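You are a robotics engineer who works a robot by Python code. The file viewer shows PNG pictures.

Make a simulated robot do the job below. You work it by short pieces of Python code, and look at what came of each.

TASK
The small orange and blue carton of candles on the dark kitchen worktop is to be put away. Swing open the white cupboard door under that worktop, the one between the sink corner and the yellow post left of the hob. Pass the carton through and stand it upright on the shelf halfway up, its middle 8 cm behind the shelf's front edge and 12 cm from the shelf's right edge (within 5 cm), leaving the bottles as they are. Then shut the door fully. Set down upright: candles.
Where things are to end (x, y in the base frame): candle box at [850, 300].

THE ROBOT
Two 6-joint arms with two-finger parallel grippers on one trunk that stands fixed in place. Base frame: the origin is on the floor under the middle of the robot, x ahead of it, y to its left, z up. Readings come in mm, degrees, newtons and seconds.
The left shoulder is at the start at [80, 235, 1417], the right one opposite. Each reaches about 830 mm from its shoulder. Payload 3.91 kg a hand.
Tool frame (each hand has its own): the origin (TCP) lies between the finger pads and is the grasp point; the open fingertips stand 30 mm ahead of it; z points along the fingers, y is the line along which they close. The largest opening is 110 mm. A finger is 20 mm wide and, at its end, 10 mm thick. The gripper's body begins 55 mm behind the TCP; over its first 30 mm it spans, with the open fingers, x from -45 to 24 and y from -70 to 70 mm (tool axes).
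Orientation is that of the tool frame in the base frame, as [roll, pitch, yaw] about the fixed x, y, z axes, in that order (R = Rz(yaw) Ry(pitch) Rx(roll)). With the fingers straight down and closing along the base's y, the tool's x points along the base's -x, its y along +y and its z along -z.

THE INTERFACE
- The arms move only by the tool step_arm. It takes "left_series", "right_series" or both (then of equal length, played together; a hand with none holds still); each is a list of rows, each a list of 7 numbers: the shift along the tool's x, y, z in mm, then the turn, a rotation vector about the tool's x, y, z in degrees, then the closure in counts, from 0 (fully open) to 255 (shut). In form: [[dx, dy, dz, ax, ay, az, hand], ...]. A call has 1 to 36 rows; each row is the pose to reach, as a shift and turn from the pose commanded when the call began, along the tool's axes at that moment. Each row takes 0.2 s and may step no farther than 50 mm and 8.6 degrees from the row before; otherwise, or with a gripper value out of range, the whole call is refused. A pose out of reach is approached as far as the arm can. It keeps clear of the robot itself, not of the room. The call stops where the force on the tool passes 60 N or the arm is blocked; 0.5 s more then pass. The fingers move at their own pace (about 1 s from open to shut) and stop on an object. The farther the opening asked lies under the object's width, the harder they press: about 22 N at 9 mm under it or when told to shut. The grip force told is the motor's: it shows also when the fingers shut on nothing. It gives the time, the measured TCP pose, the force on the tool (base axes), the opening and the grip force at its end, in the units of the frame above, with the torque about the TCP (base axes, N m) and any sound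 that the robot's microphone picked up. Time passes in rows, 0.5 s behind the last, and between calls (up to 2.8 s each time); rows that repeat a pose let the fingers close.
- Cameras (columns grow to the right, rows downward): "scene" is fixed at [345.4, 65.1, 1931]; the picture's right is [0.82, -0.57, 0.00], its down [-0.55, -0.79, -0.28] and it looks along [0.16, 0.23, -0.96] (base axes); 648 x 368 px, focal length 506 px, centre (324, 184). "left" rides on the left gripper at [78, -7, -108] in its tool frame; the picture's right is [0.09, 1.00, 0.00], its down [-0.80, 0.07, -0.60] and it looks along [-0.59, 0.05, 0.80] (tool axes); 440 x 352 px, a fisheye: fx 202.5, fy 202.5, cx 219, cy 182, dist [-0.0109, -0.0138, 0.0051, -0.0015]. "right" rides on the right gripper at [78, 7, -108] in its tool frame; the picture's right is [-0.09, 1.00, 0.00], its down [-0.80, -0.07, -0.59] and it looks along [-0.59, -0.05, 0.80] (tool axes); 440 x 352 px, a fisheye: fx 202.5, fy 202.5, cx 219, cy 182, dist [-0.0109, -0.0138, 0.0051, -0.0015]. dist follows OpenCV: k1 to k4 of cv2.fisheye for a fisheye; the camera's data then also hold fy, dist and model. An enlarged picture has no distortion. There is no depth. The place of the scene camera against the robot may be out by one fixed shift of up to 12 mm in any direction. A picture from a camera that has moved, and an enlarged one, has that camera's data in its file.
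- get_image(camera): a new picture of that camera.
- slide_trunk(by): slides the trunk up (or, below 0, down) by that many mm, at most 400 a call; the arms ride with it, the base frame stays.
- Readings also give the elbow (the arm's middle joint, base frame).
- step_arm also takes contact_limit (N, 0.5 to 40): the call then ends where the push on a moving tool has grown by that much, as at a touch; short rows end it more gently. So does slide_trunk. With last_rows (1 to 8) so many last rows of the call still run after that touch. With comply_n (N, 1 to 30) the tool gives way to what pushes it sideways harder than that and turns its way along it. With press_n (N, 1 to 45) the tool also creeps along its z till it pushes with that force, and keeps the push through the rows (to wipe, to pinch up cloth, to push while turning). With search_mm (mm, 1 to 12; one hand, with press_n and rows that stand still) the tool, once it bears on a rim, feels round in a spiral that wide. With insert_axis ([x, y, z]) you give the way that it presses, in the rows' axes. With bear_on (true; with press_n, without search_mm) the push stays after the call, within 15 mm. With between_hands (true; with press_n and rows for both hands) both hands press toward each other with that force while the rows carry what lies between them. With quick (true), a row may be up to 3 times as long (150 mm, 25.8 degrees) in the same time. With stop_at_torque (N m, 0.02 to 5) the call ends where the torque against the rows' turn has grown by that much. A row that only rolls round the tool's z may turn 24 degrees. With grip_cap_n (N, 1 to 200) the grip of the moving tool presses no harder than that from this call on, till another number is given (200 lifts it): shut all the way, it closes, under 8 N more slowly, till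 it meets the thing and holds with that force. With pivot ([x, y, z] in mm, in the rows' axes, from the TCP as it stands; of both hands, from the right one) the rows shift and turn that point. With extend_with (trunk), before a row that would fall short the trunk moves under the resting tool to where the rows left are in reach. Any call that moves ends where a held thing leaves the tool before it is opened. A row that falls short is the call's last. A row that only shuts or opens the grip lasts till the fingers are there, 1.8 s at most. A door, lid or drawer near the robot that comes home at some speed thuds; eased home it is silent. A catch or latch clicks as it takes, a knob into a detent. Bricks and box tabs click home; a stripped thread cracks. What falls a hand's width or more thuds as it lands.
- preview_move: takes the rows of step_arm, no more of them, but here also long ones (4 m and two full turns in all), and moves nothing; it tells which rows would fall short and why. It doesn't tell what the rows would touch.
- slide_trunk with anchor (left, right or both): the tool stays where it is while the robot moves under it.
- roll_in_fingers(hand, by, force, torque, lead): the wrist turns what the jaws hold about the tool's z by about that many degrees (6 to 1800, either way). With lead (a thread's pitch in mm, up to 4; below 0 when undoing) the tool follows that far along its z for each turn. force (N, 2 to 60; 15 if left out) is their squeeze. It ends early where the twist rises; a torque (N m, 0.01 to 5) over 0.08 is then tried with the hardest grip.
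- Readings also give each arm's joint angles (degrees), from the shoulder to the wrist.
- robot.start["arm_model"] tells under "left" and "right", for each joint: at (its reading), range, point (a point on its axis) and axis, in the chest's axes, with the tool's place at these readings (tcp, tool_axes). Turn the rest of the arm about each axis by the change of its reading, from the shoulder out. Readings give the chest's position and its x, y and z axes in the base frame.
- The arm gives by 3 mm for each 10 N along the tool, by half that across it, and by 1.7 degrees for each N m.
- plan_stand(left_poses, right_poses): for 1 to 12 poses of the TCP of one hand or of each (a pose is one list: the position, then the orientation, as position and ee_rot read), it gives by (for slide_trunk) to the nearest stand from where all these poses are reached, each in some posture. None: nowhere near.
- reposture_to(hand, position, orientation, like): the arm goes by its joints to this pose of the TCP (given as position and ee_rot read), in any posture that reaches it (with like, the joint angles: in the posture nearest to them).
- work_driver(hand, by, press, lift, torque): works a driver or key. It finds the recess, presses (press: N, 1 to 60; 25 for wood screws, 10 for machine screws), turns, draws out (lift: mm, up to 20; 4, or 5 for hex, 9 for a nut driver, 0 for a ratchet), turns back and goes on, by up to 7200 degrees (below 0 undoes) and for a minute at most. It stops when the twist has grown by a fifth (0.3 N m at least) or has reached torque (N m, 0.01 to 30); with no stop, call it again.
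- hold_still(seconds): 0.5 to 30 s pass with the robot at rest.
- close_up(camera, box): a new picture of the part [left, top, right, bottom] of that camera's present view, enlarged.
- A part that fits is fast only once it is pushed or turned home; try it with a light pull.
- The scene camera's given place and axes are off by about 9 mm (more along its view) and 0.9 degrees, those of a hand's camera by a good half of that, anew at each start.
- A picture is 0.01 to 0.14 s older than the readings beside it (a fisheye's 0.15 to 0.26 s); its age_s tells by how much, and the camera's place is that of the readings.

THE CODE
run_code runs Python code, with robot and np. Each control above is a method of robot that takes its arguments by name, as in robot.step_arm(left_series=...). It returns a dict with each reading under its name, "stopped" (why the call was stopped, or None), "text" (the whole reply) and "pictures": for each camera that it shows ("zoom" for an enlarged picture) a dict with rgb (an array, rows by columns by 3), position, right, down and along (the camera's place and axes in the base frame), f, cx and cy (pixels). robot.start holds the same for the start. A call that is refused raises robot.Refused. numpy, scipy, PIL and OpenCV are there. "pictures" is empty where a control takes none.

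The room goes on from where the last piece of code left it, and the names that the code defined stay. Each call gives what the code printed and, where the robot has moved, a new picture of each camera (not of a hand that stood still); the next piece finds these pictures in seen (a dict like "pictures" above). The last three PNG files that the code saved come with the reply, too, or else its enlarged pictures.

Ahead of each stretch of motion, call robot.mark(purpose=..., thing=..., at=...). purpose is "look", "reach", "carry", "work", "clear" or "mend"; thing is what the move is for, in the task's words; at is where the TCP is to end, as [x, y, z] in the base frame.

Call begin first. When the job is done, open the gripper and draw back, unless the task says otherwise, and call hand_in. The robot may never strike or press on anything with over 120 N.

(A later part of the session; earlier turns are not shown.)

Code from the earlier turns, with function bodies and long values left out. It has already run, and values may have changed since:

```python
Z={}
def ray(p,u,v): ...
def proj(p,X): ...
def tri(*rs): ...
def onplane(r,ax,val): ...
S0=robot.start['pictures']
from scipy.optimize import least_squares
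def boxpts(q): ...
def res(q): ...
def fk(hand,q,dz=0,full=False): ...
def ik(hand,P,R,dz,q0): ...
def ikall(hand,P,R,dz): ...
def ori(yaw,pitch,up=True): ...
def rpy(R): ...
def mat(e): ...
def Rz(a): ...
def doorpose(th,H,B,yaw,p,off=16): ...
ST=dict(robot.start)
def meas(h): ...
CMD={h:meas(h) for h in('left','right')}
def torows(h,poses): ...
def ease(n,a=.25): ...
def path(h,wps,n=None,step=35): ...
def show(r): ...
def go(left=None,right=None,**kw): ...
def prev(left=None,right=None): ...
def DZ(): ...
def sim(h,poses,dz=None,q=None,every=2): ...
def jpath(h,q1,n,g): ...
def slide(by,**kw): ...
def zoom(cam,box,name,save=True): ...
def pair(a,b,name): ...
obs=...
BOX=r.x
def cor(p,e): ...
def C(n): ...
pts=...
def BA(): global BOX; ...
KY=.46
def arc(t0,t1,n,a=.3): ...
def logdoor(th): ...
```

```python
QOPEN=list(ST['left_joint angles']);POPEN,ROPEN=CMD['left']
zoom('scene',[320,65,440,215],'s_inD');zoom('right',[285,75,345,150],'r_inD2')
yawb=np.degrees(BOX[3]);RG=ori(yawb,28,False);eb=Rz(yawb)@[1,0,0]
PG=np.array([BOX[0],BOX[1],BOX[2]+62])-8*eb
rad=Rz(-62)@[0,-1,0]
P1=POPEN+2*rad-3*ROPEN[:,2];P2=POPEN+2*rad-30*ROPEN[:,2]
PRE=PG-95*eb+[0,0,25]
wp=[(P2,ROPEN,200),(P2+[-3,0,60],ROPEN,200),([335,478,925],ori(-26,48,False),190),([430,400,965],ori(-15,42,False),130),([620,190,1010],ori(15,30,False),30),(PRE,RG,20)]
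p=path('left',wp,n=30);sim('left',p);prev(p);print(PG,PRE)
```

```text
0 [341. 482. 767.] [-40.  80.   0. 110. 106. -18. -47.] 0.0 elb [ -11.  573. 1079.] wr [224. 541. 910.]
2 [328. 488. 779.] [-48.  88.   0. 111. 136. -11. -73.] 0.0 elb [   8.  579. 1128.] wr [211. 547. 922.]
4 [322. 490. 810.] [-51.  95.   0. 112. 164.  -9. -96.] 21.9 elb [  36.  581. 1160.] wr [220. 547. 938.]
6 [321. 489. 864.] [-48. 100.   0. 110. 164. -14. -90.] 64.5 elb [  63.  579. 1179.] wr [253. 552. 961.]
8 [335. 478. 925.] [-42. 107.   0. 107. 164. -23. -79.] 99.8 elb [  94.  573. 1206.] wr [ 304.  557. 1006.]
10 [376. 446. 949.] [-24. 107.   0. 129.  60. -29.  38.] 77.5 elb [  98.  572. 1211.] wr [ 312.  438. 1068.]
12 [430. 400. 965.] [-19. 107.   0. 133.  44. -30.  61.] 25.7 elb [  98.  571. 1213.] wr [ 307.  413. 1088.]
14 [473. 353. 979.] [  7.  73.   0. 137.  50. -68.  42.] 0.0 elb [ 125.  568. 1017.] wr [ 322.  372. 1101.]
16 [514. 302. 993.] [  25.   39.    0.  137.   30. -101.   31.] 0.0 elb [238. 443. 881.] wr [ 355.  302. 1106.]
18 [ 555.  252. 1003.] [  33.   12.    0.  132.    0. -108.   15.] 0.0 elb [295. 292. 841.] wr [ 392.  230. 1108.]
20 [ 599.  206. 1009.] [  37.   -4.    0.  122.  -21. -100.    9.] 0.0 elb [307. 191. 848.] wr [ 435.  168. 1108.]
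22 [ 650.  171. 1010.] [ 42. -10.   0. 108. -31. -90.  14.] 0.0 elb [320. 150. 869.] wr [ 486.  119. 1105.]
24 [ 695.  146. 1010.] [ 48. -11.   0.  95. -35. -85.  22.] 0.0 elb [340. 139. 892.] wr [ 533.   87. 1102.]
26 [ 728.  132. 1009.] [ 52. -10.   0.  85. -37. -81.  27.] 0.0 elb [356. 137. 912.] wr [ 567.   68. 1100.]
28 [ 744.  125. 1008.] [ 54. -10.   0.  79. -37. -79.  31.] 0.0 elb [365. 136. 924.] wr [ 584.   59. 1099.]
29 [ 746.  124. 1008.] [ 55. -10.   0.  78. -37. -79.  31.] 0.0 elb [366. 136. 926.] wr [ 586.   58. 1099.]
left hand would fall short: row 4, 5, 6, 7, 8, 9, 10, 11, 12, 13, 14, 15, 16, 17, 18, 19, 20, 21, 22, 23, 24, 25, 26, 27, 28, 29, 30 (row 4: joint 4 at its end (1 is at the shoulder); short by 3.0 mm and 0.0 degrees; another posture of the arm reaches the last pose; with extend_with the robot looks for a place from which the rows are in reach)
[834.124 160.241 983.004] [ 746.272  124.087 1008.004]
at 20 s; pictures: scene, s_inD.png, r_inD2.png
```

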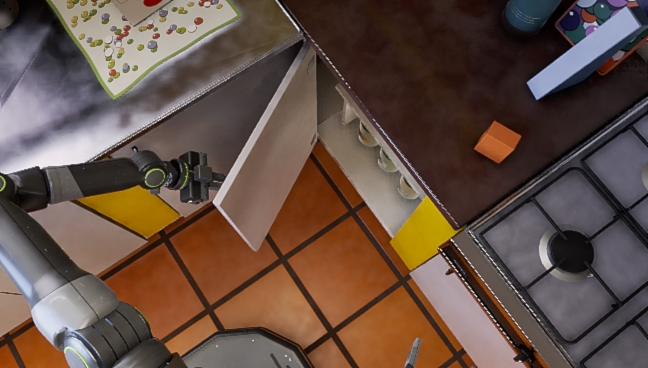

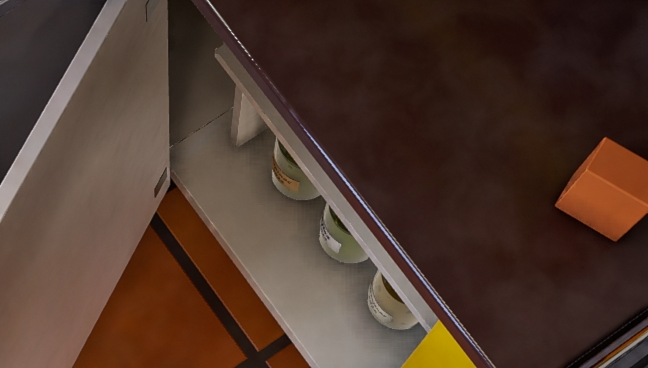

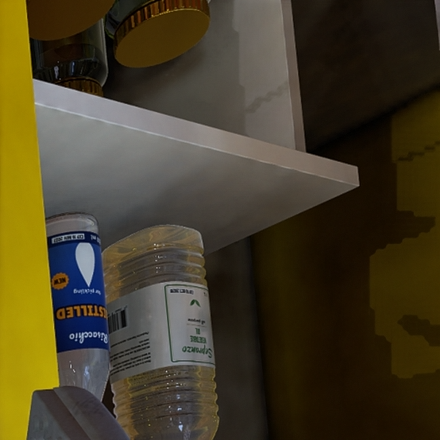

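```python
print('shelf left top corner',tri(ray(C('s_inD'),216,48),ray(C('r_inD2'),359,185)),'low',tri(ray(C('s_inD'),215,56),ray(C('r_inD2'),358,167)))
eh=Rz(-KY*62)@[1,0,0]
R2=ori(-KY*62,52,False);P2=POPEN+2*rad-26*eh
P1=POPEN+2*rad-2*eh
rel=[(P1,ROPEN,205)]*3+[(P1+(P2-P1)*s,ori(-KY*62,48+4*s,False),205) for s in(.2,.55,.85,1)]
q=sim('left',rel,every=1);prev(rel)
for dz in(-140,-160,-200,-250):
    print(dz,ik('left',PG-[5,2,-2],RG,dz,[60,0,0,50,-30,-50,40]))
sv=dict(CMD);CMD['left']=(P2+[0,0,160],R2)
p=path('left',[([430,400,955],ori(-15,45,False),130),([620,190,1010],ori(15,32,False),30),(PRE,RG,20)],n=22);sim('left',p,dz=-140,q=q);CMD.update(sv)
```

```text
shelf left top corner (array([788.1, 629.8, 530.2]), [0.5, 0.5]) low (array([785.8, 627.3, 515.4]), [0.9, 0.9])
0 [339. 481. 766.] [-40.  79.   0. 110. 105. -19. -47.] 0.0 elb [ -12.  572. 1077.] wr [223. 540. 909.]
1 [339. 481. 766.] [-40.  79.   0. 110. 105. -19. -47.] 0.0 elb [ -12.  572. 1077.] wr [223. 540. 909.]
2 [339. 481. 766.] [-40.  79.   0. 110. 105. -19. -47.] 0.0 elb [ -12.  572. 1077.] wr [223. 540. 909.]
3 [335. 484. 766.] [-41.  80.   0. 110. 106. -18. -47.] 0.0 elb [ -11.  574. 1084.] wr [220. 541. 911.]
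4 [328. 488. 766.] [-44.  83.   0. 110. 108. -16. -48.] 0.0 elb [  -7.  576. 1097.] wr [216. 544. 914.]
5 [321. 491. 766.] [-45.  85.   0. 111. 110. -15. -50.] 0.0 elb [  -3.  577. 1109.] wr [212. 546. 916.]
6 [318. 493. 766.] [-46.  86.   0. 111. 112. -15. -51.] 0.0 elb [  -1.  578. 1115.] wr [211. 547. 917.]
every row is in reach
-140 (array([ 60.789,  -3.231,   0.   ,  27.129, -47.137, -42.372,  63.565]), np.float64(5.6891022681302195e-12))
-160 (array([ 59.887,  -3.125,   0.   ,  32.896, -43.537, -45.663,  58.311]), np.float64(3.333851884794401e-13))
-200 (array([ 59.926,  -2.767,   0.   ,  40.675, -38.579, -51.382,  51.178]), np.float64(5.308120331707006e-13))
-250 (array([ 61.819,  -2.066,   0.   ,  46.733, -34.286, -57.645,  45.313]), np.float64(3.618643960111742e-13))
0 [321. 491. 926.] [-46.  85.   0. 111. 109. -15. -47.] 0.0 elb [  -1.  577. 1272.] wr [ 213.  544. 1078.]
2 [341. 475. 931.] [-41.  82.   0. 113.  88. -18. -26.] 0.0 elb [  -5.  575. 1248.] wr [ 228.  526. 1080.]
4 [380. 444. 942.] [-30.  72.   0. 118.  65. -29.  -3.] 0.0 elb [  -4.  564. 1187.] wr [ 257.  488. 1085.]
6 [431. 399. 955.] [-16.  57.   0. 122.  47. -48.  10.] 0.0 elb [  21.  527. 1091.] wr [ 296.  432. 1091.]
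8 [478. 348. 971.] [ -5.  38.   0. 125.  30. -66.  14.] 0.0 elb [  73.  452. 1001.] wr [ 332.  364. 1099.]
10 [521. 293. 989.] [  5.  17.   0. 125.  10. -77.  12.] 0.0 elb [132. 338. 945.] wr [ 367.  288. 1108.]
12 [ 566.  240. 1003.] [ 12.  -1.   0. 119. -10. -77.   8.] 0.0 elb [175. 225. 938.] wr [ 407.  214. 1114.]
14 [ 615.  194. 1010.] [ 19. -11.   0. 108. -26. -70.  13.] 0.0 elb [209. 160. 958.] wr [ 454.  151. 1113.]
16 [ 672.  158. 1010.] [ 28. -14.   0.  92. -37. -64.  25.] 0.0 elb [251. 140. 983.] wr [ 511.  103. 1107.]
18 [ 719.  135. 1009.] [ 36. -13.   0.  77. -43. -61.  36.] 0.0 elb [ 290.  137. 1009.] wr [ 558.   73. 1102.]
20 [ 743.  125. 1008.] [ 41. -12.   0.  69. -45. -59.  42.] 0.0 elb [ 312.  136. 1026.] wr [ 583.   60. 1099.]
21 [ 746.  124. 1008.] [ 42. -12.   0.  67. -46. -59.  43.] 0.0 elb [ 315.  136. 1029.] wr [ 586.   58. 1099.]
at 20 s; pictures: scene
```

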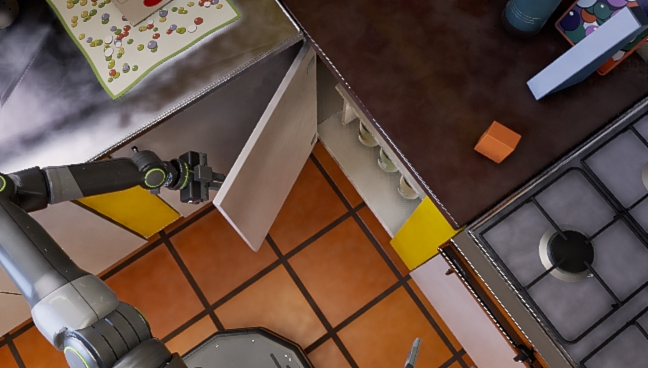

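```python
robot.mark(purpose='clear',thing='white cupboard door',at=(P2+[0,0,140]).round().tolist())
r=go(rel)
zoom('scene',[130,130,260,230],'s_rel')
```

```text
clock: 21.8
left_position: [319.2, 494.3, 763.7]
left_ee_rot: [180.0, 38.3, 151.4]
left_contact_force: [0.3, 0.4, 0.4]
left_torque: [0.01, 0.01, 0.04]
left_width: 21.2
left_gripper_force: 0.0
left_joint angles: [-45.0, 84.2, 0.0, 109.8, 110.1, -16.0, -49.9]
left_elbow: [-5.2, 578.8, 1107.3]
right_position: [503.0, -126.7, 849.9]
right_ee_rot: [179.7, 51.6, -152.3]
right_contact_force: [0.4, -0.3, 0.1]
right_torque: [-0.02, -0.01, -0.01]
right_width: 109.9
right_gripper_force: 0.0
right_joint angles: [8.7, -7.5, 0.0, 127.0, 14.5, -88.1, -21.9]
right_elbow: [150.6, -190.7, 776.5]
left joints allow a turn about the tool's z of: [120.0, -220.0]
trunk travel left (down, up): [-612.0, 328.0]
chest position: [2.3, 1.6, 1116.9]
chest axes: [[1.0, 0.0, -0.002], [0.0, 1.0, -0.0021], [0.002, 0.0021, 1.0]]
at 22 s; pictures: scene, left, s_rel.png
```

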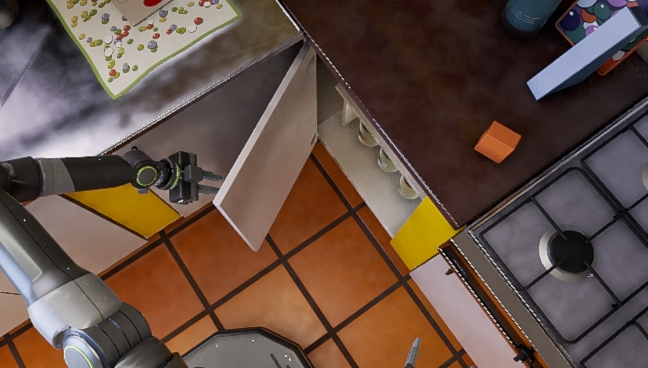

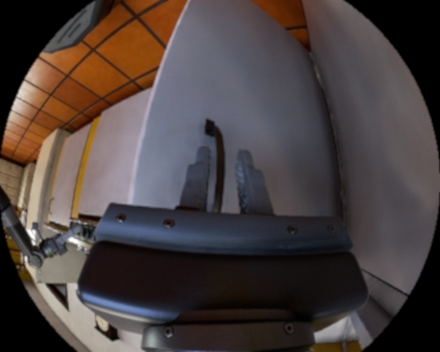

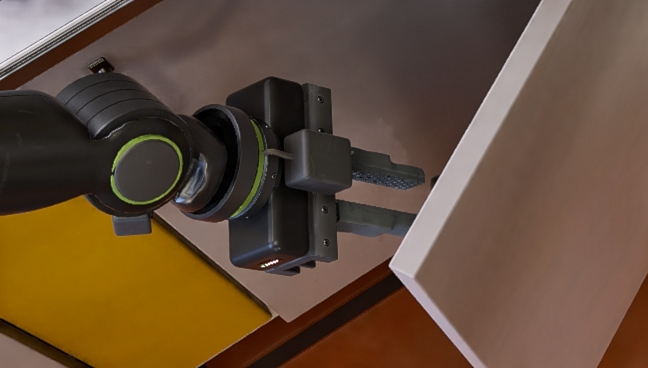

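```python
QREL=list(ST['left_joint angles'])
r=slide(140)
if r['stopped'] is None:
    P0,R0=CMD['left']
    PRE=PG-85*eb+[0,0,25]
    p=path('left',[(P0+[25,-20,25],ori(-26,51,False),190),([430,400,960],ori(-15,45,False),130),([620,195,1010],ori(15,32,False),30),(PRE,RG,20)],n=22)
    t=robot.preview_move(left_series=torows('left',p))['text'];print(t)
    if 'every row is in reach' in t:
        robot.mark(purpose='reach',thing='carton of candles',at=PG.round().tolist())
        r=go(p)
        zoom('left',[160,90,290,220],'l_boxE');zoom('scene',[440,105,535,190],'s_boxE')
```

```text
clock: 24.1
left_position: [320.1, 493.8, 903.6]
left_ee_rot: [-179.9, 38.3, 151.5]
left_contact_force: [-0.7, 0.3, -0.5]
left_torque: [0.03, 0.03, 0.02]
left_width: 21.2
left_gripper_force: 0.1
left_joint angles: [-44.7, 83.9, 0.0, 109.9, 109.1, -16.3, -49.1]
left_elbow: [-3.6, 576.2, 1243.0]
right_position: [504.4, -127.7, 988.6]
right_ee_rot: [179.7, 51.6, -152.3]
right_contact_force: [0.9, 0.5, 0.1]
right_torque: [-0.01, 0.0, 0.01]
right_width: 109.9
right_gripper_force: 0.1
right_joint angles: [8.6, -7.5, 0.0, 126.9, 14.6, -88.1, -21.9]
right_elbow: [148.6, -185.9, 915.2]
trunk travel left (down, up): [-752.0, 188.0]
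chest position: [3.0, 2.2, 1256.8]
chest axes: [[1.0, 0.0, -0.002], [0.0, 1.0, -0.0021], [0.002, 0.0021, 1.0]]
every row is in reach
clock: 29.4
left_position: [757.1, 127.8, 1004.3]
left_ee_rot: [179.3, 61.7, -158.2]
left_contact_force: [0.6, -0.3, 0.7]
left_torque: [-0.02, -0.03, 0.01]
left_width: 100.3
left_gripper_force: 0.2
left_joint angles: [44.5, -10.8, 0.0, 66.9, -43.1, -60.7, 41.8]
left_elbow: [329.8, 140.9, 1019.9]
right_position: [503.1, -128.6, 989.9]
right_ee_rot: [179.6, 51.7, -152.3]
right_contact_force: [0.4, -0.6, -0.6]
right_torque: [-0.01, 0.03, -0.01]
right_width: 109.9
right_gripper_force: 0.1
right_joint angles: [8.5, -7.9, 0.0, 127.5, 14.2, -88.4, -22.2]
right_elbow: [149.8, -183.9, 919.6]
left joints allow a turn about the tool's z of: [210.0, -130.0]
trunk travel left (down, up): [-752.0, 188.0]
chest position: [5.6, -0.6, 1256.5]
chest axes: [[1.0, 0.0, -0.004], [0.0, 1.0, 0.0003], [0.004, -0.0003, 1.0]]
at 29 s; pictures: scene, right, left, l_boxE.png, s_boxE.png
```

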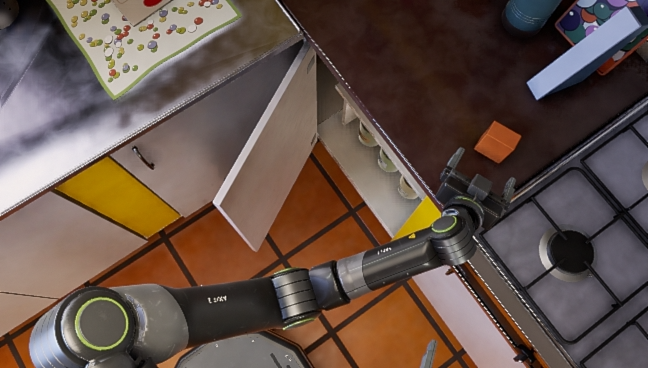

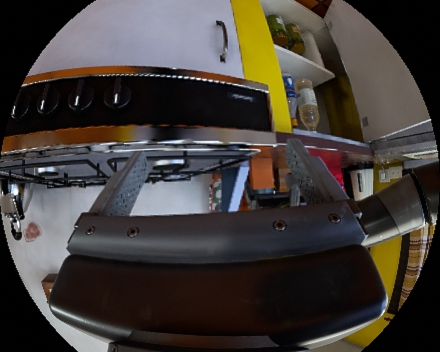

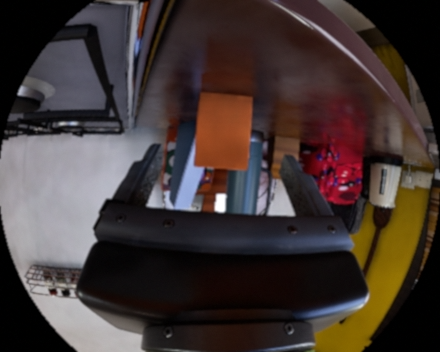

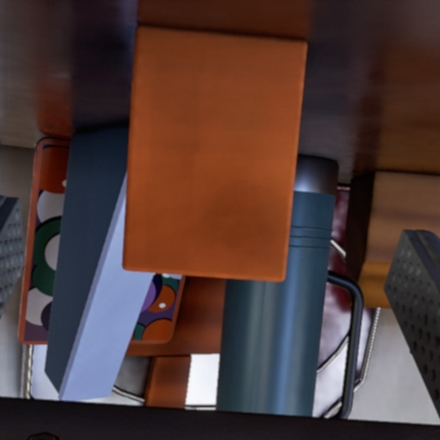

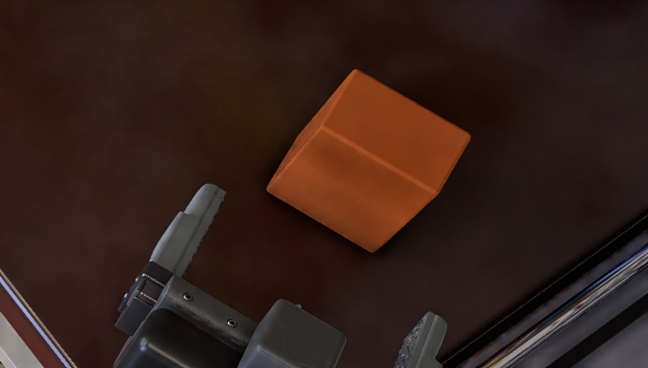

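```python
obs+=[('l_boxE','fr0',135,25),('l_boxE','fl0',308,40),('l_boxE','fr1',122,269),('l_boxE','fl1',285,283)]
pts['low'].append(('l_hC',201,45));pts['low'].append(('r_hC',98,158))
X=BA();print(X)
yawb=np.degrees(BOX[3]);RG=ori(yawb,28,False);eb=Rz(yawb)@[1,0,0]
PG=np.array([BOX[0],BOX[1],BOX[2]+60])-7*eb
p=path('left',[(PG-35*eb+[0,0,6],RG,35),(PG,RG,50)],n=7);print(PG);prev(p)
```

```text
{'s': array([-0.665,  1.011,  8.635, -0.169,  0.138, -0.097]), 'l': array([-3.397,  0.309, -8.072,  0.189, -0.248, -0.039]), 'r': array([ 2.166,  0.757,  2.298, -0.083, -0.287, -0.097])} rms 0.5762661786379788
box [842.887 163.253 920.248   0.393  59.269  33.526  83.968] 22.520744556819427
{'top': array([704.3, 247.8, 814.5]), 'low': array([705.3, 248.5, 689.7]), 'dtr': array([707.4, 179.4, 861.8])}
[836.421 160.571 980.248]
every row is in reach
at 29 s; pictures: scene
```

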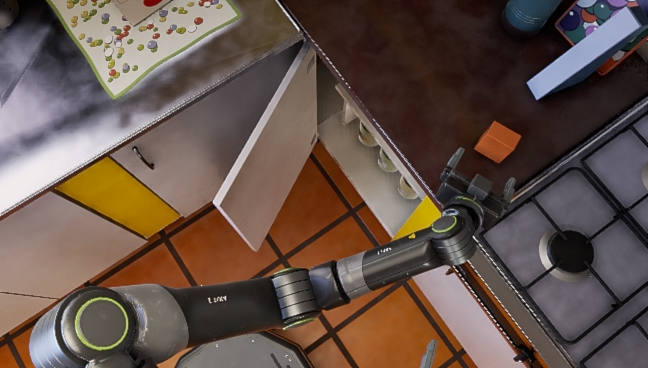

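```python
robot.mark(purpose='reach',thing='carton of candles',at=PG.round().tolist())
r=go(p)
Pm,Rm=meas('left');print(RG.T@(Pm-PG))
if r['stopped'] is None and np.linalg.norm(Pm-PG)<4 and np.linalg.norm(ST['left_contact_force'])<4:
    r=go([(PG,RG,255)],grip_cap_n=15)
    PGm,RGm=meas('left')
zoom('left',[165,55,290,200],'l_boxF');zoom('scene',[450,100,545,185],'s_boxF')
```

```text
clock: 31.8
left_position: [836.3, 160.2, 976.7]
left_ee_rot: [179.7, 61.8, -157.5]
left_contact_force: [-0.3, 0.5, -0.6]
left_torque: [0.01, -0.04, -0.01]
left_width: 89.1
left_gripper_force: 0.0
left_joint angles: [61.1, -2.9, 0.0, 29.6, -44.7, -44.3, 60.6]
left_elbow: [398.5, 167.9, 1103.7]
right_position: [503.1, -128.4, 989.9]
right_ee_rot: [179.6, 51.7, -152.3]
right_contact_force: [-0.6, -0.1, 0.4]
right_torque: [-0.01, -0.01, 0.03]
right_width: 109.9
right_gripper_force: 0.0
right_joint angles: [8.4, -8.0, 0.0, 127.6, 14.2, -88.4, -22.2]
right_elbow: [149.8, -183.9, 919.6]
left joints allow a turn about the tool's z of: [230.0, -110.0]
trunk travel left (down, up): [-752.0, 188.0]
chest position: [6.0, -0.4, 1256.5]
chest axes: [[1.0, 0.0, -0.0044], [0.0, 1.0, 0.0002], [0.0044, -0.0002, 1.0]]
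[ 3.252 -0.297  1.442]
clock: 33.9
left_position: [836.9, 161.3, 978.9]
left_ee_rot: [179.3, 61.8, -157.9]
left_contact_force: [-0.7, 1.2, 2.1]
left_mean force: [-0.21, 0.22, 0.75]
left_torque: [0.01, 0.04, -0.01]
left_width: 59.9
left_gripper_force: 13.6
left_joint angles: [61.4, -2.8, 0.0, 29.1, -44.8, -44.2, 60.7]
left_elbow: [397.3, 169.0, 1103.1]
right_position: [502.9, -128.3, 990.0]
right_ee_rot: [179.6, 51.7, -152.3]
right_contact_force: [0.4, 0.4, -0.6]
right_mean force: [-0.01, 0.01, -0.03]
right_torque: [0.0, 0.0, -0.02]
right_width: 109.9
right_gripper_force: 0.1
right_joint angles: [8.5, -7.9, 0.0, 127.5, 14.2, -88.4, -22.2]
right_elbow: [149.8, -183.9, 919.6]
left joints allow a turn about the tool's z of: [230.0, -110.0]
trunk travel left (down, up): [-752.0, 188.0]
chest position: [5.4, -0.3, 1256.5]
chest axes: [[1.0, 0.0001, -0.0039], [-0.0001, 1.0, 0.0001], [0.0039, -0.0001, 1.0]]
at 34 s; pictures: scene, left, l_boxF.png, s_boxF.png
```

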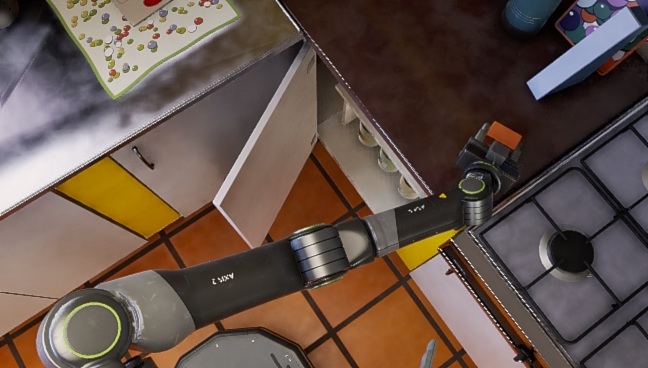

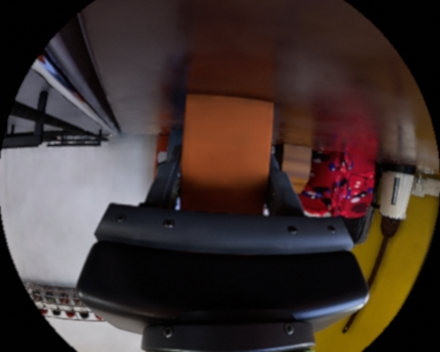

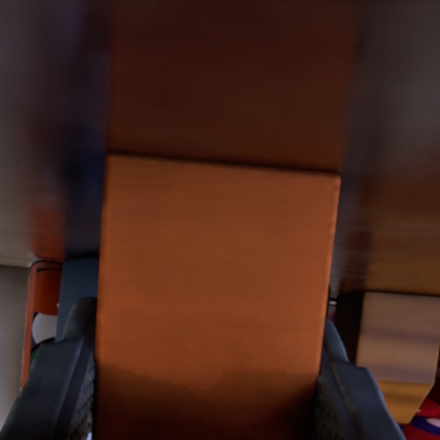

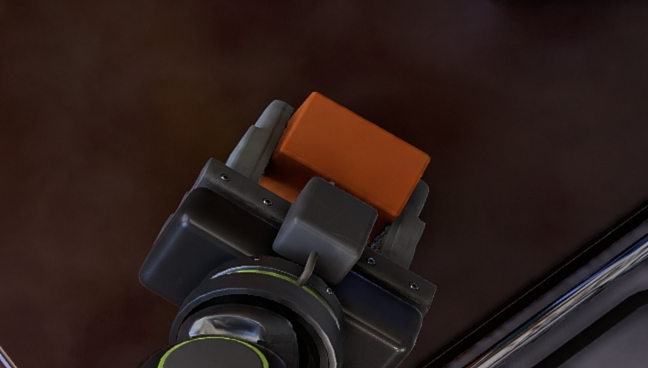

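```python
HB=PGm[2]-BOX[2]
RC=ori(5,28,False)
p=path('left',[(PG-8*eb+[0,0,25],RG,255),([770,175,1025],ori(18,28,False),255),([620,280,1020],RC,255)],n=14)
sim('left',p,every=3)
t=robot.preview_move(left_series=torows('left',p))['text'];print(t)
if 'every row is in reach' in t:
    robot.mark(purpose='carry',thing='carton of candles',at=[848,300,589])
    r=go(p)
zoom('left',[165,55,290,200],'l_boxG',0);zoom('left',[150,0,330,110],'l_inG',0);pair('l_boxG','l_inG','G')
```

```text
0 [836. 160. 985.] [ 61.  -3.   0.  32. -44. -45.  59.] 0.0 elb [ 396.  168. 1098.] wr [ 676.   94. 1076.]
3 [ 803.  164. 1019.] [ 52.  -4.   0.  56. -36. -56.  43.] 0.0 elb [ 366.  175. 1051.] wr [ 641.  102. 1110.]
6 [ 730.  194. 1025.] [ 37.  -3.   0.  85. -25. -63.  24.] 0.0 elb [307. 196. 987.] wr [ 563.  149. 1116.]
9 [ 666.  237. 1023.] [ 26.   3.   0. 103. -11. -68.  15.] 0.0 elb [257. 241. 951.] wr [ 495.  209. 1115.]
12 [ 623.  277. 1020.] [ 19.  12.   0. 112.   0. -70.  13.] 0.0 elb [219. 299. 940.] wr [ 451.  260. 1111.]
13 [ 620.  280. 1020.] [ 19.  12.   0. 112.   1. -70.  13.] 0.0 elb [217. 304. 940.] wr [ 448.  263. 1111.]
every row is in reach
clock: 37.7
left_position: [621.0, 280.9, 1019.5]
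left_ee_rot: [179.6, 61.6, -175.5]
left_contact_force: [1.0, -0.7, -1.5]
left_torque: [0.01, 0.03, -0.03]
left_width: 59.9
left_gripper_force: 12.5
left_joint angles: [18.8, 13.0, 0.0, 112.1, 1.5, -69.4, 13.3]
left_elbow: [217.5, 308.3, 941.5]
right_position: [504.2, -127.2, 988.8]
right_ee_rot: [179.7, 51.7, -152.3]
right_contact_force: [0.5, -0.8, 0.8]
right_torque: [-0.04, -0.05, 0.02]
right_width: 109.9
right_gripper_force: 0.0
right_joint angles: [8.6, -7.9, 0.0, 127.3, 14.2, -88.4, -22.1]
right_elbow: [150.0, -185.3, 918.2]
left joints allow a turn about the tool's z of: [180.0, -150.0]
trunk travel left (down, up): [-752.0, 188.0]
chest position: [4.9, 1.1, 1257.4]
chest axes: [[1.0, 0.0, -0.0035], [0.0, 1.0, -0.0008], [0.0035, 0.0008, 1.0]]
at 38 s; pictures: scene, left, G.png
```

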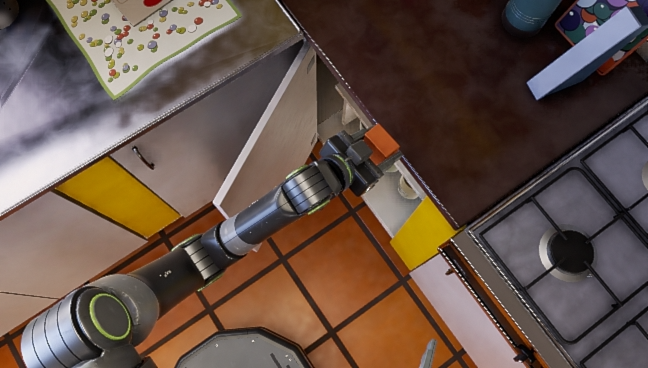

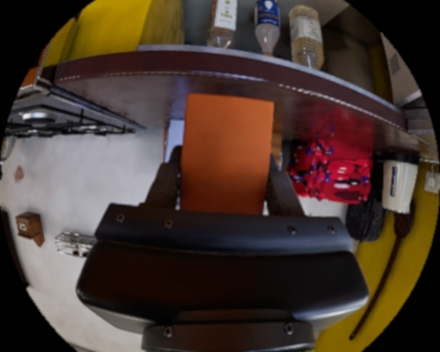

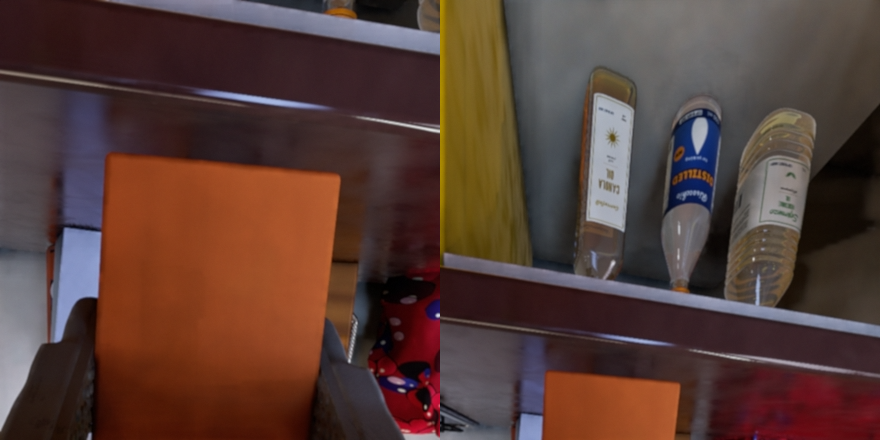

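```python
Z['lG']=seen['left']
for uv in[(155,66),(195,85),(263,95),(350,108),(62,0),(92,240)]: print(uv,onplane(ray(C('l_inG'),*uv),2,530))
robot.mark(purpose='carry',thing='carton of candles',at=[848,300,589])
r=slide(-400)
zoom('left',[120,60,350,170],'l_inH');zoom('right',[280,100,360,220],'r_inH')
```

```text
(155, 66) [898.6 276.  530. ]
(195, 85) [906.4 327.  530. ]
(263, 95) [899.6 412.8 530. ]
(350, 108) [890.9 526.1 530. ]
(62, 0) [866.9 174.8 530. ]
(92, 240) [1194.6  177.1  530. ]
clock: 43.3
left_position: [620.4, 281.8, 620.0]
left_ee_rot: [179.6, 61.6, -175.5]
left_contact_force: [-0.6, -0.6, -1.7]
left_torque: [0.0, -0.03, -0.01]
left_width: 59.9
left_gripper_force: 13.4
left_joint angles: [19.0, 13.0, 0.0, 111.9, 1.5, -69.3, 13.3]
left_elbow: [218.9, 306.7, 543.5]
right_position: [503.6, -128.0, 589.1]
right_ee_rot: [179.7, 51.7, -152.3]
right_contact_force: [0.7, -0.3, 0.1]
right_torque: [0.01, 0.03, 0.01]
right_width: 109.9
right_gripper_force: 0.0
right_joint angles: [8.7, -7.8, 0.0, 127.1, 14.2, -88.2, -22.1]
right_elbow: [148.3, -188.3, 516.8]
trunk travel left (down, up): [-352.0, 588.0]
chest position: [3.0, 0.6, 857.1]
chest axes: [[1.0, 0.0, -0.0034], [0.0, 1.0, -0.0007], [0.0034, 0.0007, 1.0]]
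at 43 s; pictures: scene, right, left, l_inH.png, r_inH.png
```

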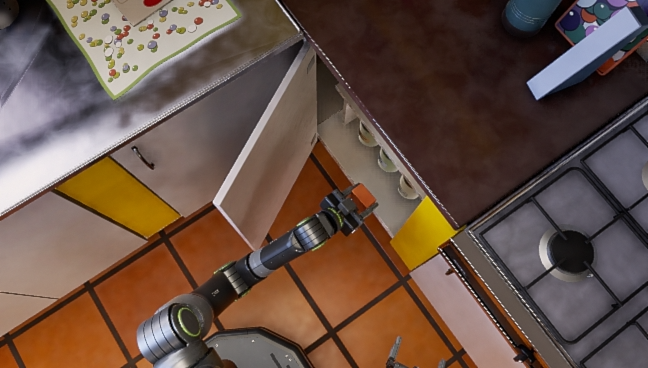

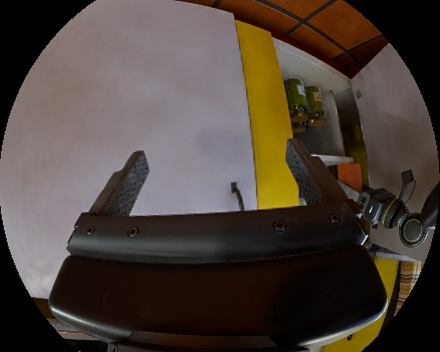

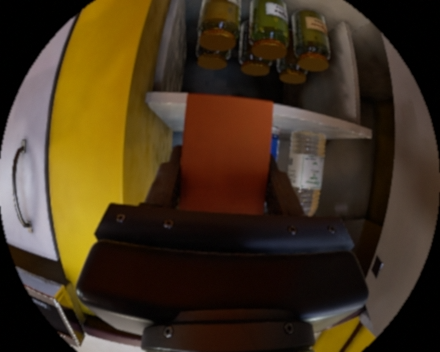

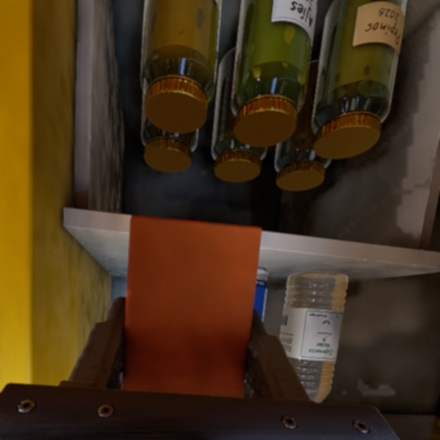

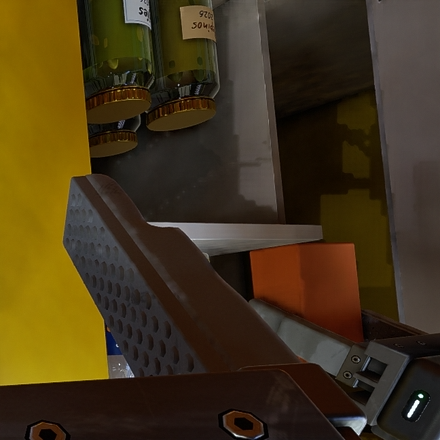

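```python
zoom('left',[335,105,390,160],'l_shl',0);zoom('left',[130,75,195,140],'l_shr',0);pair('l_shl','l_shr','sh')
print('left top',tri(ray(C('s_inD'),216,48),ray(C('r_inD2'),359,185),ray(C('r_inH'),322,239)))
for z in(525,530,535):
    print(z,[onplane(ray(C('l_inH'),*uv),2,z) for uv in[(64,224),(128,230),(265,248),(435,263),(320,272)]],[onplane(ray(C('s_inD'),*uv),2,z) for uv in[(216,48),(432,326)]])
print('bottle',tri(ray(C('l_inH'),320,272),ray(C('l_inG'),350,108),ray(C('r_inD2'),185,226)))
```

```text
left top (array([788.9, 630.6, 529.5]), [0.9, 1.0, 0.4])
525 [array([793. , 174.7, 525. ]), array([789.2, 238. , 525. ]), array([802.2, 390.1, 525. ]), array([786.7, 592.5, 525. ]), array([916.6, 532.7, 525. ])] [array([789.5, 632.5, 525. ]), array([789.8, 197.5, 525. ])]
530 [array([772.7, 180.1, 530. ]), array([769.2, 239.3, 530. ]), array([781.4, 381.5, 530. ]), array([766.8, 570.7, 530. ]), array([888.2, 514.8, 530. ])] [array([787.9, 630.5, 530. ]), array([788.2, 197. , 530. ])]
535 [array([752.5, 185.5, 535. ]), array([749.2, 240.6, 535. ]), array([760.5, 372.9, 535. ]), array([747. , 548.9, 535. ]), array([859.9, 496.9, 535. ])] [array([786.3, 628.5, 535. ]), array([786.7, 196.6, 535. ])]
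bottle (array([883.4, 519.9, 535.9]), [8.9, 2.7, 7.0])
at 43 s; pictures: sh.png
```

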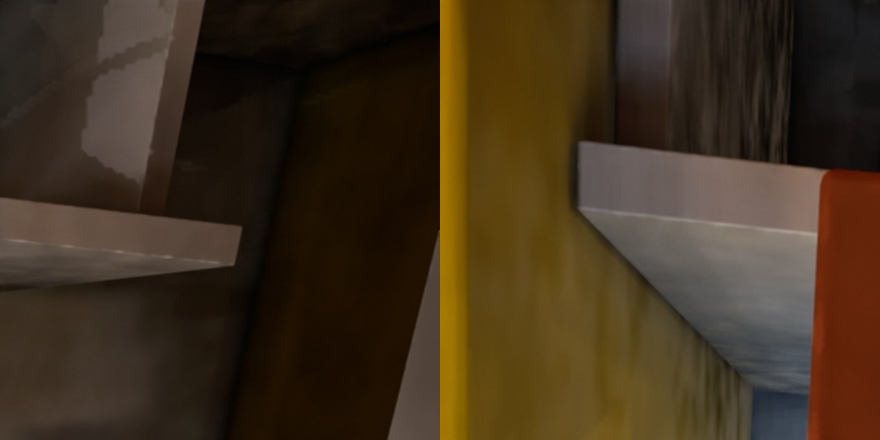

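```python
print(tri(ray(C('s_inD'),216,48),ray(C('r_inD2'),359,185),ray(C('l_shl'),234,265)),onplane(ray(C('l_shr'),138,208),0,788))
RS=ori(0,28,False);PS=np.array([849,298,528+HB])
p=path('left',[([760,296,618],ori(1,28,False),255),(PS+[-15,0,22],RS,255),(PS+[0,0,11],RS,255)],n=14)
sim('left',p+[(PS-[0,0,8],RS,255)],every=4)
t=robot.preview_move(left_series=torows('left',p+[(PS-[0,0,8],RS,255)]))['text'];print(t)
if 'every row is in reach' in t:
    robot.mark(purpose='carry',thing='carton of candles',at=PS.round().tolist())
    r=go(p)
zoom('left',[165,55,290,200],'l_boxI')
```

```text
(array([789.7, 629.3, 529.5]), [2.1, 1.0, 2.8]) [788.  175.5 528.1]
0 [624. 282. 620.] [ 19.  13.   0. 112.   2. -70.  13.] 0.0 elb [220. 308. 543.] wr [452. 266. 712.]
4 [692. 291. 619.] [ 28.  16.   0.  96.   7. -62.  12.] 0.0 elb [268. 318. 570.] wr [520. 282. 711.]
8 [781. 297. 617.] [ 40.  17.   0.  72.  11. -50.   7.] 0.0 elb [332. 311. 619.] wr [609. 293. 708.]
12 [846. 298. 600.] [ 53.  16.   0.  44.  15. -35.   1.] 0.0 elb [383. 293. 676.] wr [674. 296. 691.]
14 [849. 298. 579.] [ 53.  16.   0.  39.  16. -30.  -1.] 0.0 elb [386. 289. 678.] wr [676. 296. 670.]
every row is in reach
clock: 46.5
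left_position: [847.9, 296.9, 597.4]
left_ee_rot: [180.0, 62.1, -179.6]
left_contact_force: [-0.5, 0.2, -1.7]
left_torque: [0.01, -0.05, 0.01]
left_width: 59.9
left_gripper_force: 13.0
left_joint angles: [53.5, 16.0, 0.0, 41.9, 14.4, -33.3, 1.0]
left_elbow: [387.0, 291.0, 680.8]
right_position: [502.1, -127.3, 589.3]
right_ee_rot: [179.7, 51.7, -152.3]
right_contact_force: [-0.3, -0.4, 0.3]
right_torque: [-0.03, 0.04, 0.0]
right_width: 109.9
right_gripper_force: 0.0
right_joint angles: [8.5, -7.9, 0.0, 127.3, 14.2, -88.2, -22.2]
right_elbow: [152.8, -184.2, 517.5]
left joints allow a turn about the tool's z of: [170.0, -170.0]
trunk travel left (down, up): [-352.0, 588.0]
chest position: [4.0, 0.9, 856.7]
chest axes: [[1.0, 0.0, -0.0045], [0.0, 1.0, -0.0007], [0.0045, 0.0007, 1.0]]
at 46 s; pictures: scene, left, l_boxI.png
```

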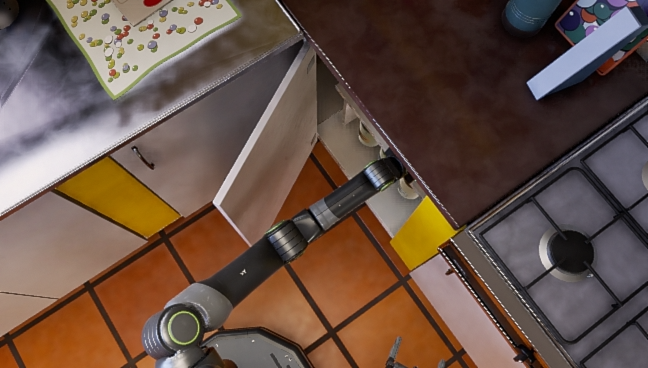

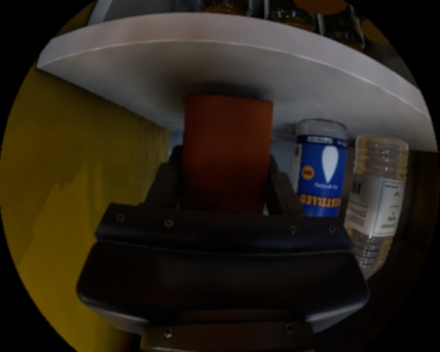

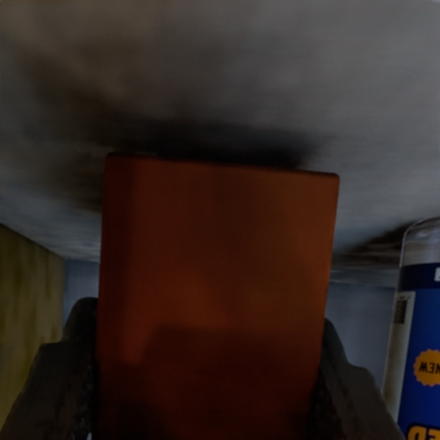

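```python
Z['lI']=seen['left']
print(tri(ray(C('lI'),37,66),ray(C('l_shr'),138,208)),onplane(ray(C('lI'),225,42),0,788))
robot.mark(purpose='carry',thing='carton of candles',at=PS.round().tolist())
p=[(PS+[0,0,z],RS,255) for z in(8,5.5,3.5,2,.5,-1,-2.5,-4,-5.5,-7)]
r=go(p,contact_limit=3)
zoom('left',[165,55,290,200],'l_boxJ')
```

```text
(array([793. , 174.1, 526.9]), [0.1, 0.1]) [788.  289.  530.7]
clock: 48.3
left_position: [848.8, 297.6, 588.0]
left_ee_rot: [179.7, 62.1, -179.7]
left_contact_force: [1.2, -0.7, 0.7]
left_torque: [0.06, 0.0, 0.01]
left_width: 59.9
left_gripper_force: 13.0
left_joint angles: [53.6, 15.8, 0.0, 39.9, 14.8, -31.4, 0.4]
left_elbow: [385.9, 289.8, 680.5]
right_position: [502.1, -127.4, 589.1]
right_ee_rot: [179.7, 51.7, -152.3]
right_contact_force: [0.1, 0.1, 0.0]
right_torque: [-0.01, 0.0, 0.0]
right_width: 109.9
right_gripper_force: 0.2
right_joint angles: [8.5, -7.9, 0.0, 127.3, 14.2, -88.2, -22.2]
right_elbow: [152.8, -184.2, 517.5]
left joints allow a turn about the tool's z of: [170.0, -170.0]
trunk travel left (down, up): [-352.0, 588.0]
chest position: [3.8, 0.7, 856.7]
chest axes: [[1.0, 0.0, -0.0042], [0.0, 1.0, -0.0005], [0.0042, 0.0005, 1.0]]
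stopped in row 7 (left hand): the force on the tool changed by as much as was asked; the commanded pose now lies on the row's line, as far along as the tool got
at 48 s; pictures: scene, left, l_boxJ.png
```

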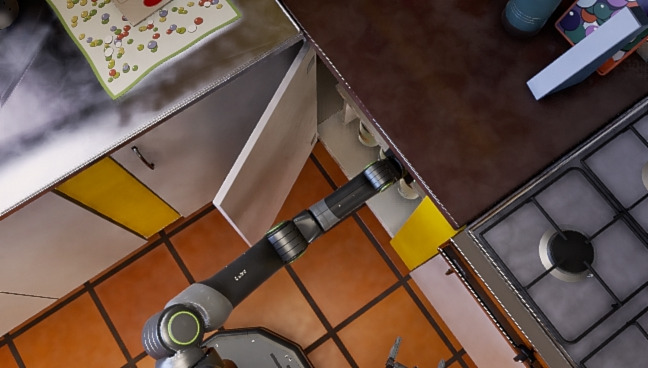

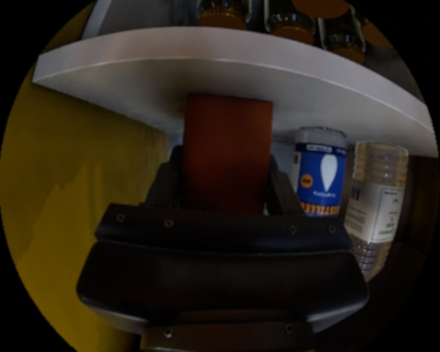

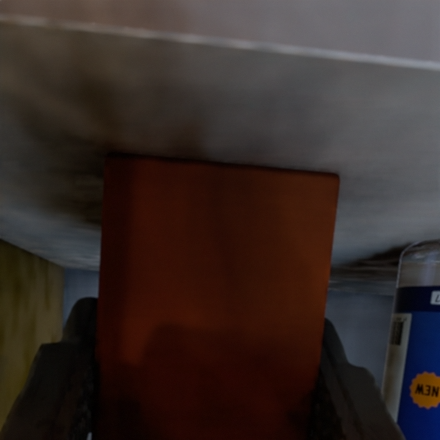

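```python
P0,R0=CMD['left']
robot.mark(purpose='clear',thing='carton of candles',at=[620,285,605])
r=go([(P0,R0,60)])
if ST['left_width']>76:
    p=path('left',[(P0+[-50,0,6],R0,60),([620,285,605],ori(0,30,False),60)],n=11)
    r=go(p)
zoom('left',[165,85,330,205],'l_boxK')
```

```text
clock: 49.1
left_position: [848.1, 297.1, 587.6]
left_ee_rot: [179.9, 62.1, -179.6]
left_contact_force: [-0.2, -1.1, 0.1]
left_mean force: [0.35, -0.36, 0.54]
left_torque: [0.01, 0.0, -0.02]
left_width: 83.7
left_gripper_force: 0.1
left_joint angles: [53.5, 15.9, 0.0, 40.1, 14.8, -31.5, 0.4]
left_elbow: [387.0, 290.7, 679.7]
right_position: [502.1, -127.3, 589.3]
right_ee_rot: [179.7, 51.7, -152.3]
right_contact_force: [0.1, -0.7, -0.1]
right_mean force: [-0.01, -0.2, -0.04]
right_torque: [0.02, -0.01, -0.02]
right_width: 109.9
right_gripper_force: 0.1
right_joint angles: [8.5, -7.9, 0.0, 127.3, 14.2, -88.2, -22.2]
right_elbow: [152.8, -184.2, 517.5]
left joints allow a turn about the tool's z of: [170.0, -170.0]
trunk travel left (down, up): [-352.0, 588.0]
chest position: [3.8, 0.8, 856.7]
chest axes: [[1.0, 0.0001, -0.0043], [-0.0001, 1.0, -0.0006], [0.0043, 0.0006, 1.0]]
clock: 51.9
left_position: [619.1, 286.1, 604.5]
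left_ee_rot: [180.0, 60.1, 179.6]
left_contact_force: [-0.2, -0.6, 0.7]
left_torque: [0.01, -0.01, -0.02]
left_width: 83.7
left_gripper_force: 0.0
left_joint angles: [17.7, 16.7, 0.0, 110.1, 9.8, -66.9, 10.1]
left_elbow: [213.1, 328.1, 543.7]
right_position: [502.2, -127.3, 589.3]
right_ee_rot: [179.7, 51.7, -152.3]
right_contact_force: [0.2, -0.2, 0.0]
right_torque: [0.02, 0.04, -0.03]
right_width: 109.9
right_gripper_force: 0.0
right_joint angles: [8.5, -7.8, 0.0, 127.1, 14.2, -88.1, -22.2]
right_elbow: [149.5, -188.6, 517.0]
left joints allow a turn about the tool's z of: [180.0, -160.0]
trunk travel left (down, up): [-352.0, 588.0]
chest position: [3.5, 1.5, 857.1]
chest axes: [[1.0, 0.0, -0.0033], [0.0, 1.0, -0.0007], [0.0033, 0.0007, 1.0]]
at 52 s; pictures: scene, left, l_boxK.png
```

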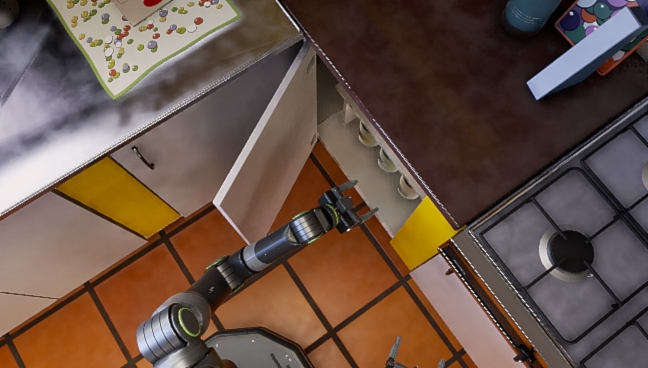

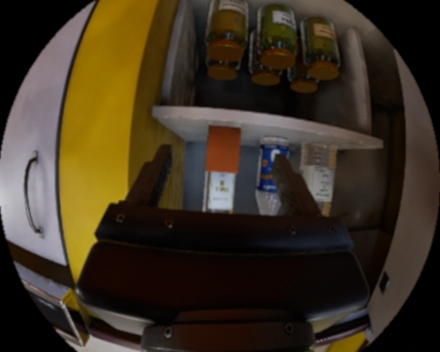

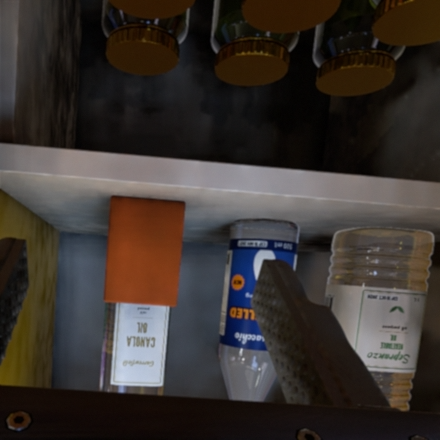

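```python
def f2(x):
    P=boxpts([x[0],x[1],x[2],0,*BOX[4:]]);return np.concatenate([proj(C('l_boxK'),P[k])-[u,v] for k,u,v in[('fr0',110,196),('fl0',186,202),('fr1',103,301),('fl1',177,307)]])
print('carton',least_squares(f2,[856,298,529]).x)
sv=dict(CMD);CMD['left']=(CMD['left'][0]+[0,0,400],CMD['left'][1])
R2=ori(-KY*62,52,False)
PR=P2+Rz(-KY*62)@[0,-2,0]
wpc=[([430,400,975],ori(-15,45,False),150),(PR+[22,-18,165],ori(-26,51,False),190),(PR+[0,0,100],R2,195),(PR,R2,195)]
p=path('left',wpc,n=22);q=sim('left',p,dz=-160);CMD.update(sv)
sim('left',arc(62,0,20),dz=-160,q=q)
```

```text
carton [859.638 295.938 529.815]
0 [ 617.  286. 1005.] [ 18.  17.   0. 111.  10. -68.  10.] 0.0 elb [209. 329. 943.] wr [ 448.  285. 1103.]
2 [ 596.  297. 1004.] [ 15.  20.   0. 115.  14. -71.  11.] 0.0 elb [194. 352. 945.] wr [ 430.  299. 1107.]
4 [ 555.  320. 1001.] [ 10.  29.   0. 120.  23. -72.  13.] 0.0 elb [161. 402. 958.] wr [ 396.  329. 1113.]
6 [502. 352. 992.] [  1.  43.   0. 125.  35. -67.  17.] 0.0 elb [ 106.  474. 1001.] wr [ 353.  371. 1115.]
8 [451. 385. 980.] [-11.  60.   0. 126.  45. -54.  19.] 0.0 elb [  51.  537. 1080.] wr [ 312.  414. 1113.]
10 [401. 422. 966.] [-27.  78.   0. 124.  54. -32.  18.] 0.0 elb [  20.  575. 1194.] wr [ 273.  461. 1107.]
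12 [353. 462. 943.] [-45.  93.   0. 118.  71.  -9.   1.] 0.0 elb [  33.  582. 1286.] wr [ 237.  510. 1091.]
14 [324. 486. 900.] [-43.  81.   0. 111.  99. -18. -39.] 0.0 elb [ -11.  574. 1231.] wr [ 215.  538. 1051.]
16 [317. 491. 838.] [-35.  64.   0. 103.  91. -31. -48.] 0.0 elb [ -43.  542. 1135.] wr [210. 545. 990.]
18 [317. 491. 792.] [-30.  55.   0.  95.  89. -35. -55.] 0.0 elb [ -45.  514. 1082.] wr [210. 545. 944.]
20 [317. 491. 769.] [-28.  51.   0.  91.  88. -37. -59.] 0.0 elb [ -42.  500. 1060.] wr [210. 545. 921.]
21 [317. 491. 766.] [-27.  50.   0.  90.  88. -37. -60.] 0.0 elb [ -41.  498. 1057.] wr [210. 545. 917.]
0 [344. 479. 766.] [-24.  48.   0.  89.  90. -37. -62.] 0.0 elb [ -28.  489. 1039.] wr [227. 537. 909.]
2 [353. 461. 766.] [-23.  45.   0.  92.  82. -37. -55.] 0.0 elb [ -28.  480. 1028.] wr [235. 516. 909.]
4 [373. 426. 766.] [-21.  40.   0.  96.  68. -38. -42.] 0.0 elb [ -22.  457. 1003.] wr [252. 476. 909.]
6 [408. 380. 766.] [-16.  32.   0.  99.  50. -43. -29.] 0.0 elb [ -1. 416. 966.] wr [284. 422. 909.]
8 [452. 338. 766.] [-10.  23.   0.  99.  36. -48. -21.] 0.0 elb [ 35. 369. 935.] wr [324. 372. 909.]
10 [501. 304. 766.] [ -3.  15.   0.  95.  25. -51. -15.] 0.0 elb [ 81. 326. 918.] wr [371. 328. 909.]
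12 [555. 277. 766.] [  5.  10.   0.  88.  16. -51.  -9.] 0.0 elb [133. 294. 915.] wr [424. 293. 909.]
14 [609. 260. 766.] [ 14.   7.   0.  77.   9. -49.  -3.] 0.0 elb [187. 274. 924.] wr [478. 267. 909.]
16 [649. 252. 766.] [ 21.   6.   0.  68.   6. -46.   2.] 0.0 elb [228. 265. 938.] wr [517. 254. 909.]
18 [669. 250. 766.] [ 25.   6.   0.  62.   4. -44.   4.] 0.0 elb [249. 262. 948.] wr [536. 249. 909.]
19 [671. 250. 766.] [ 25.   6.   0.  61.   4. -44.   4.] 0.0 elb [252. 261. 949.] wr [539. 248. 909.]
at 52 s; pictures: none, as the robot has not moved
```

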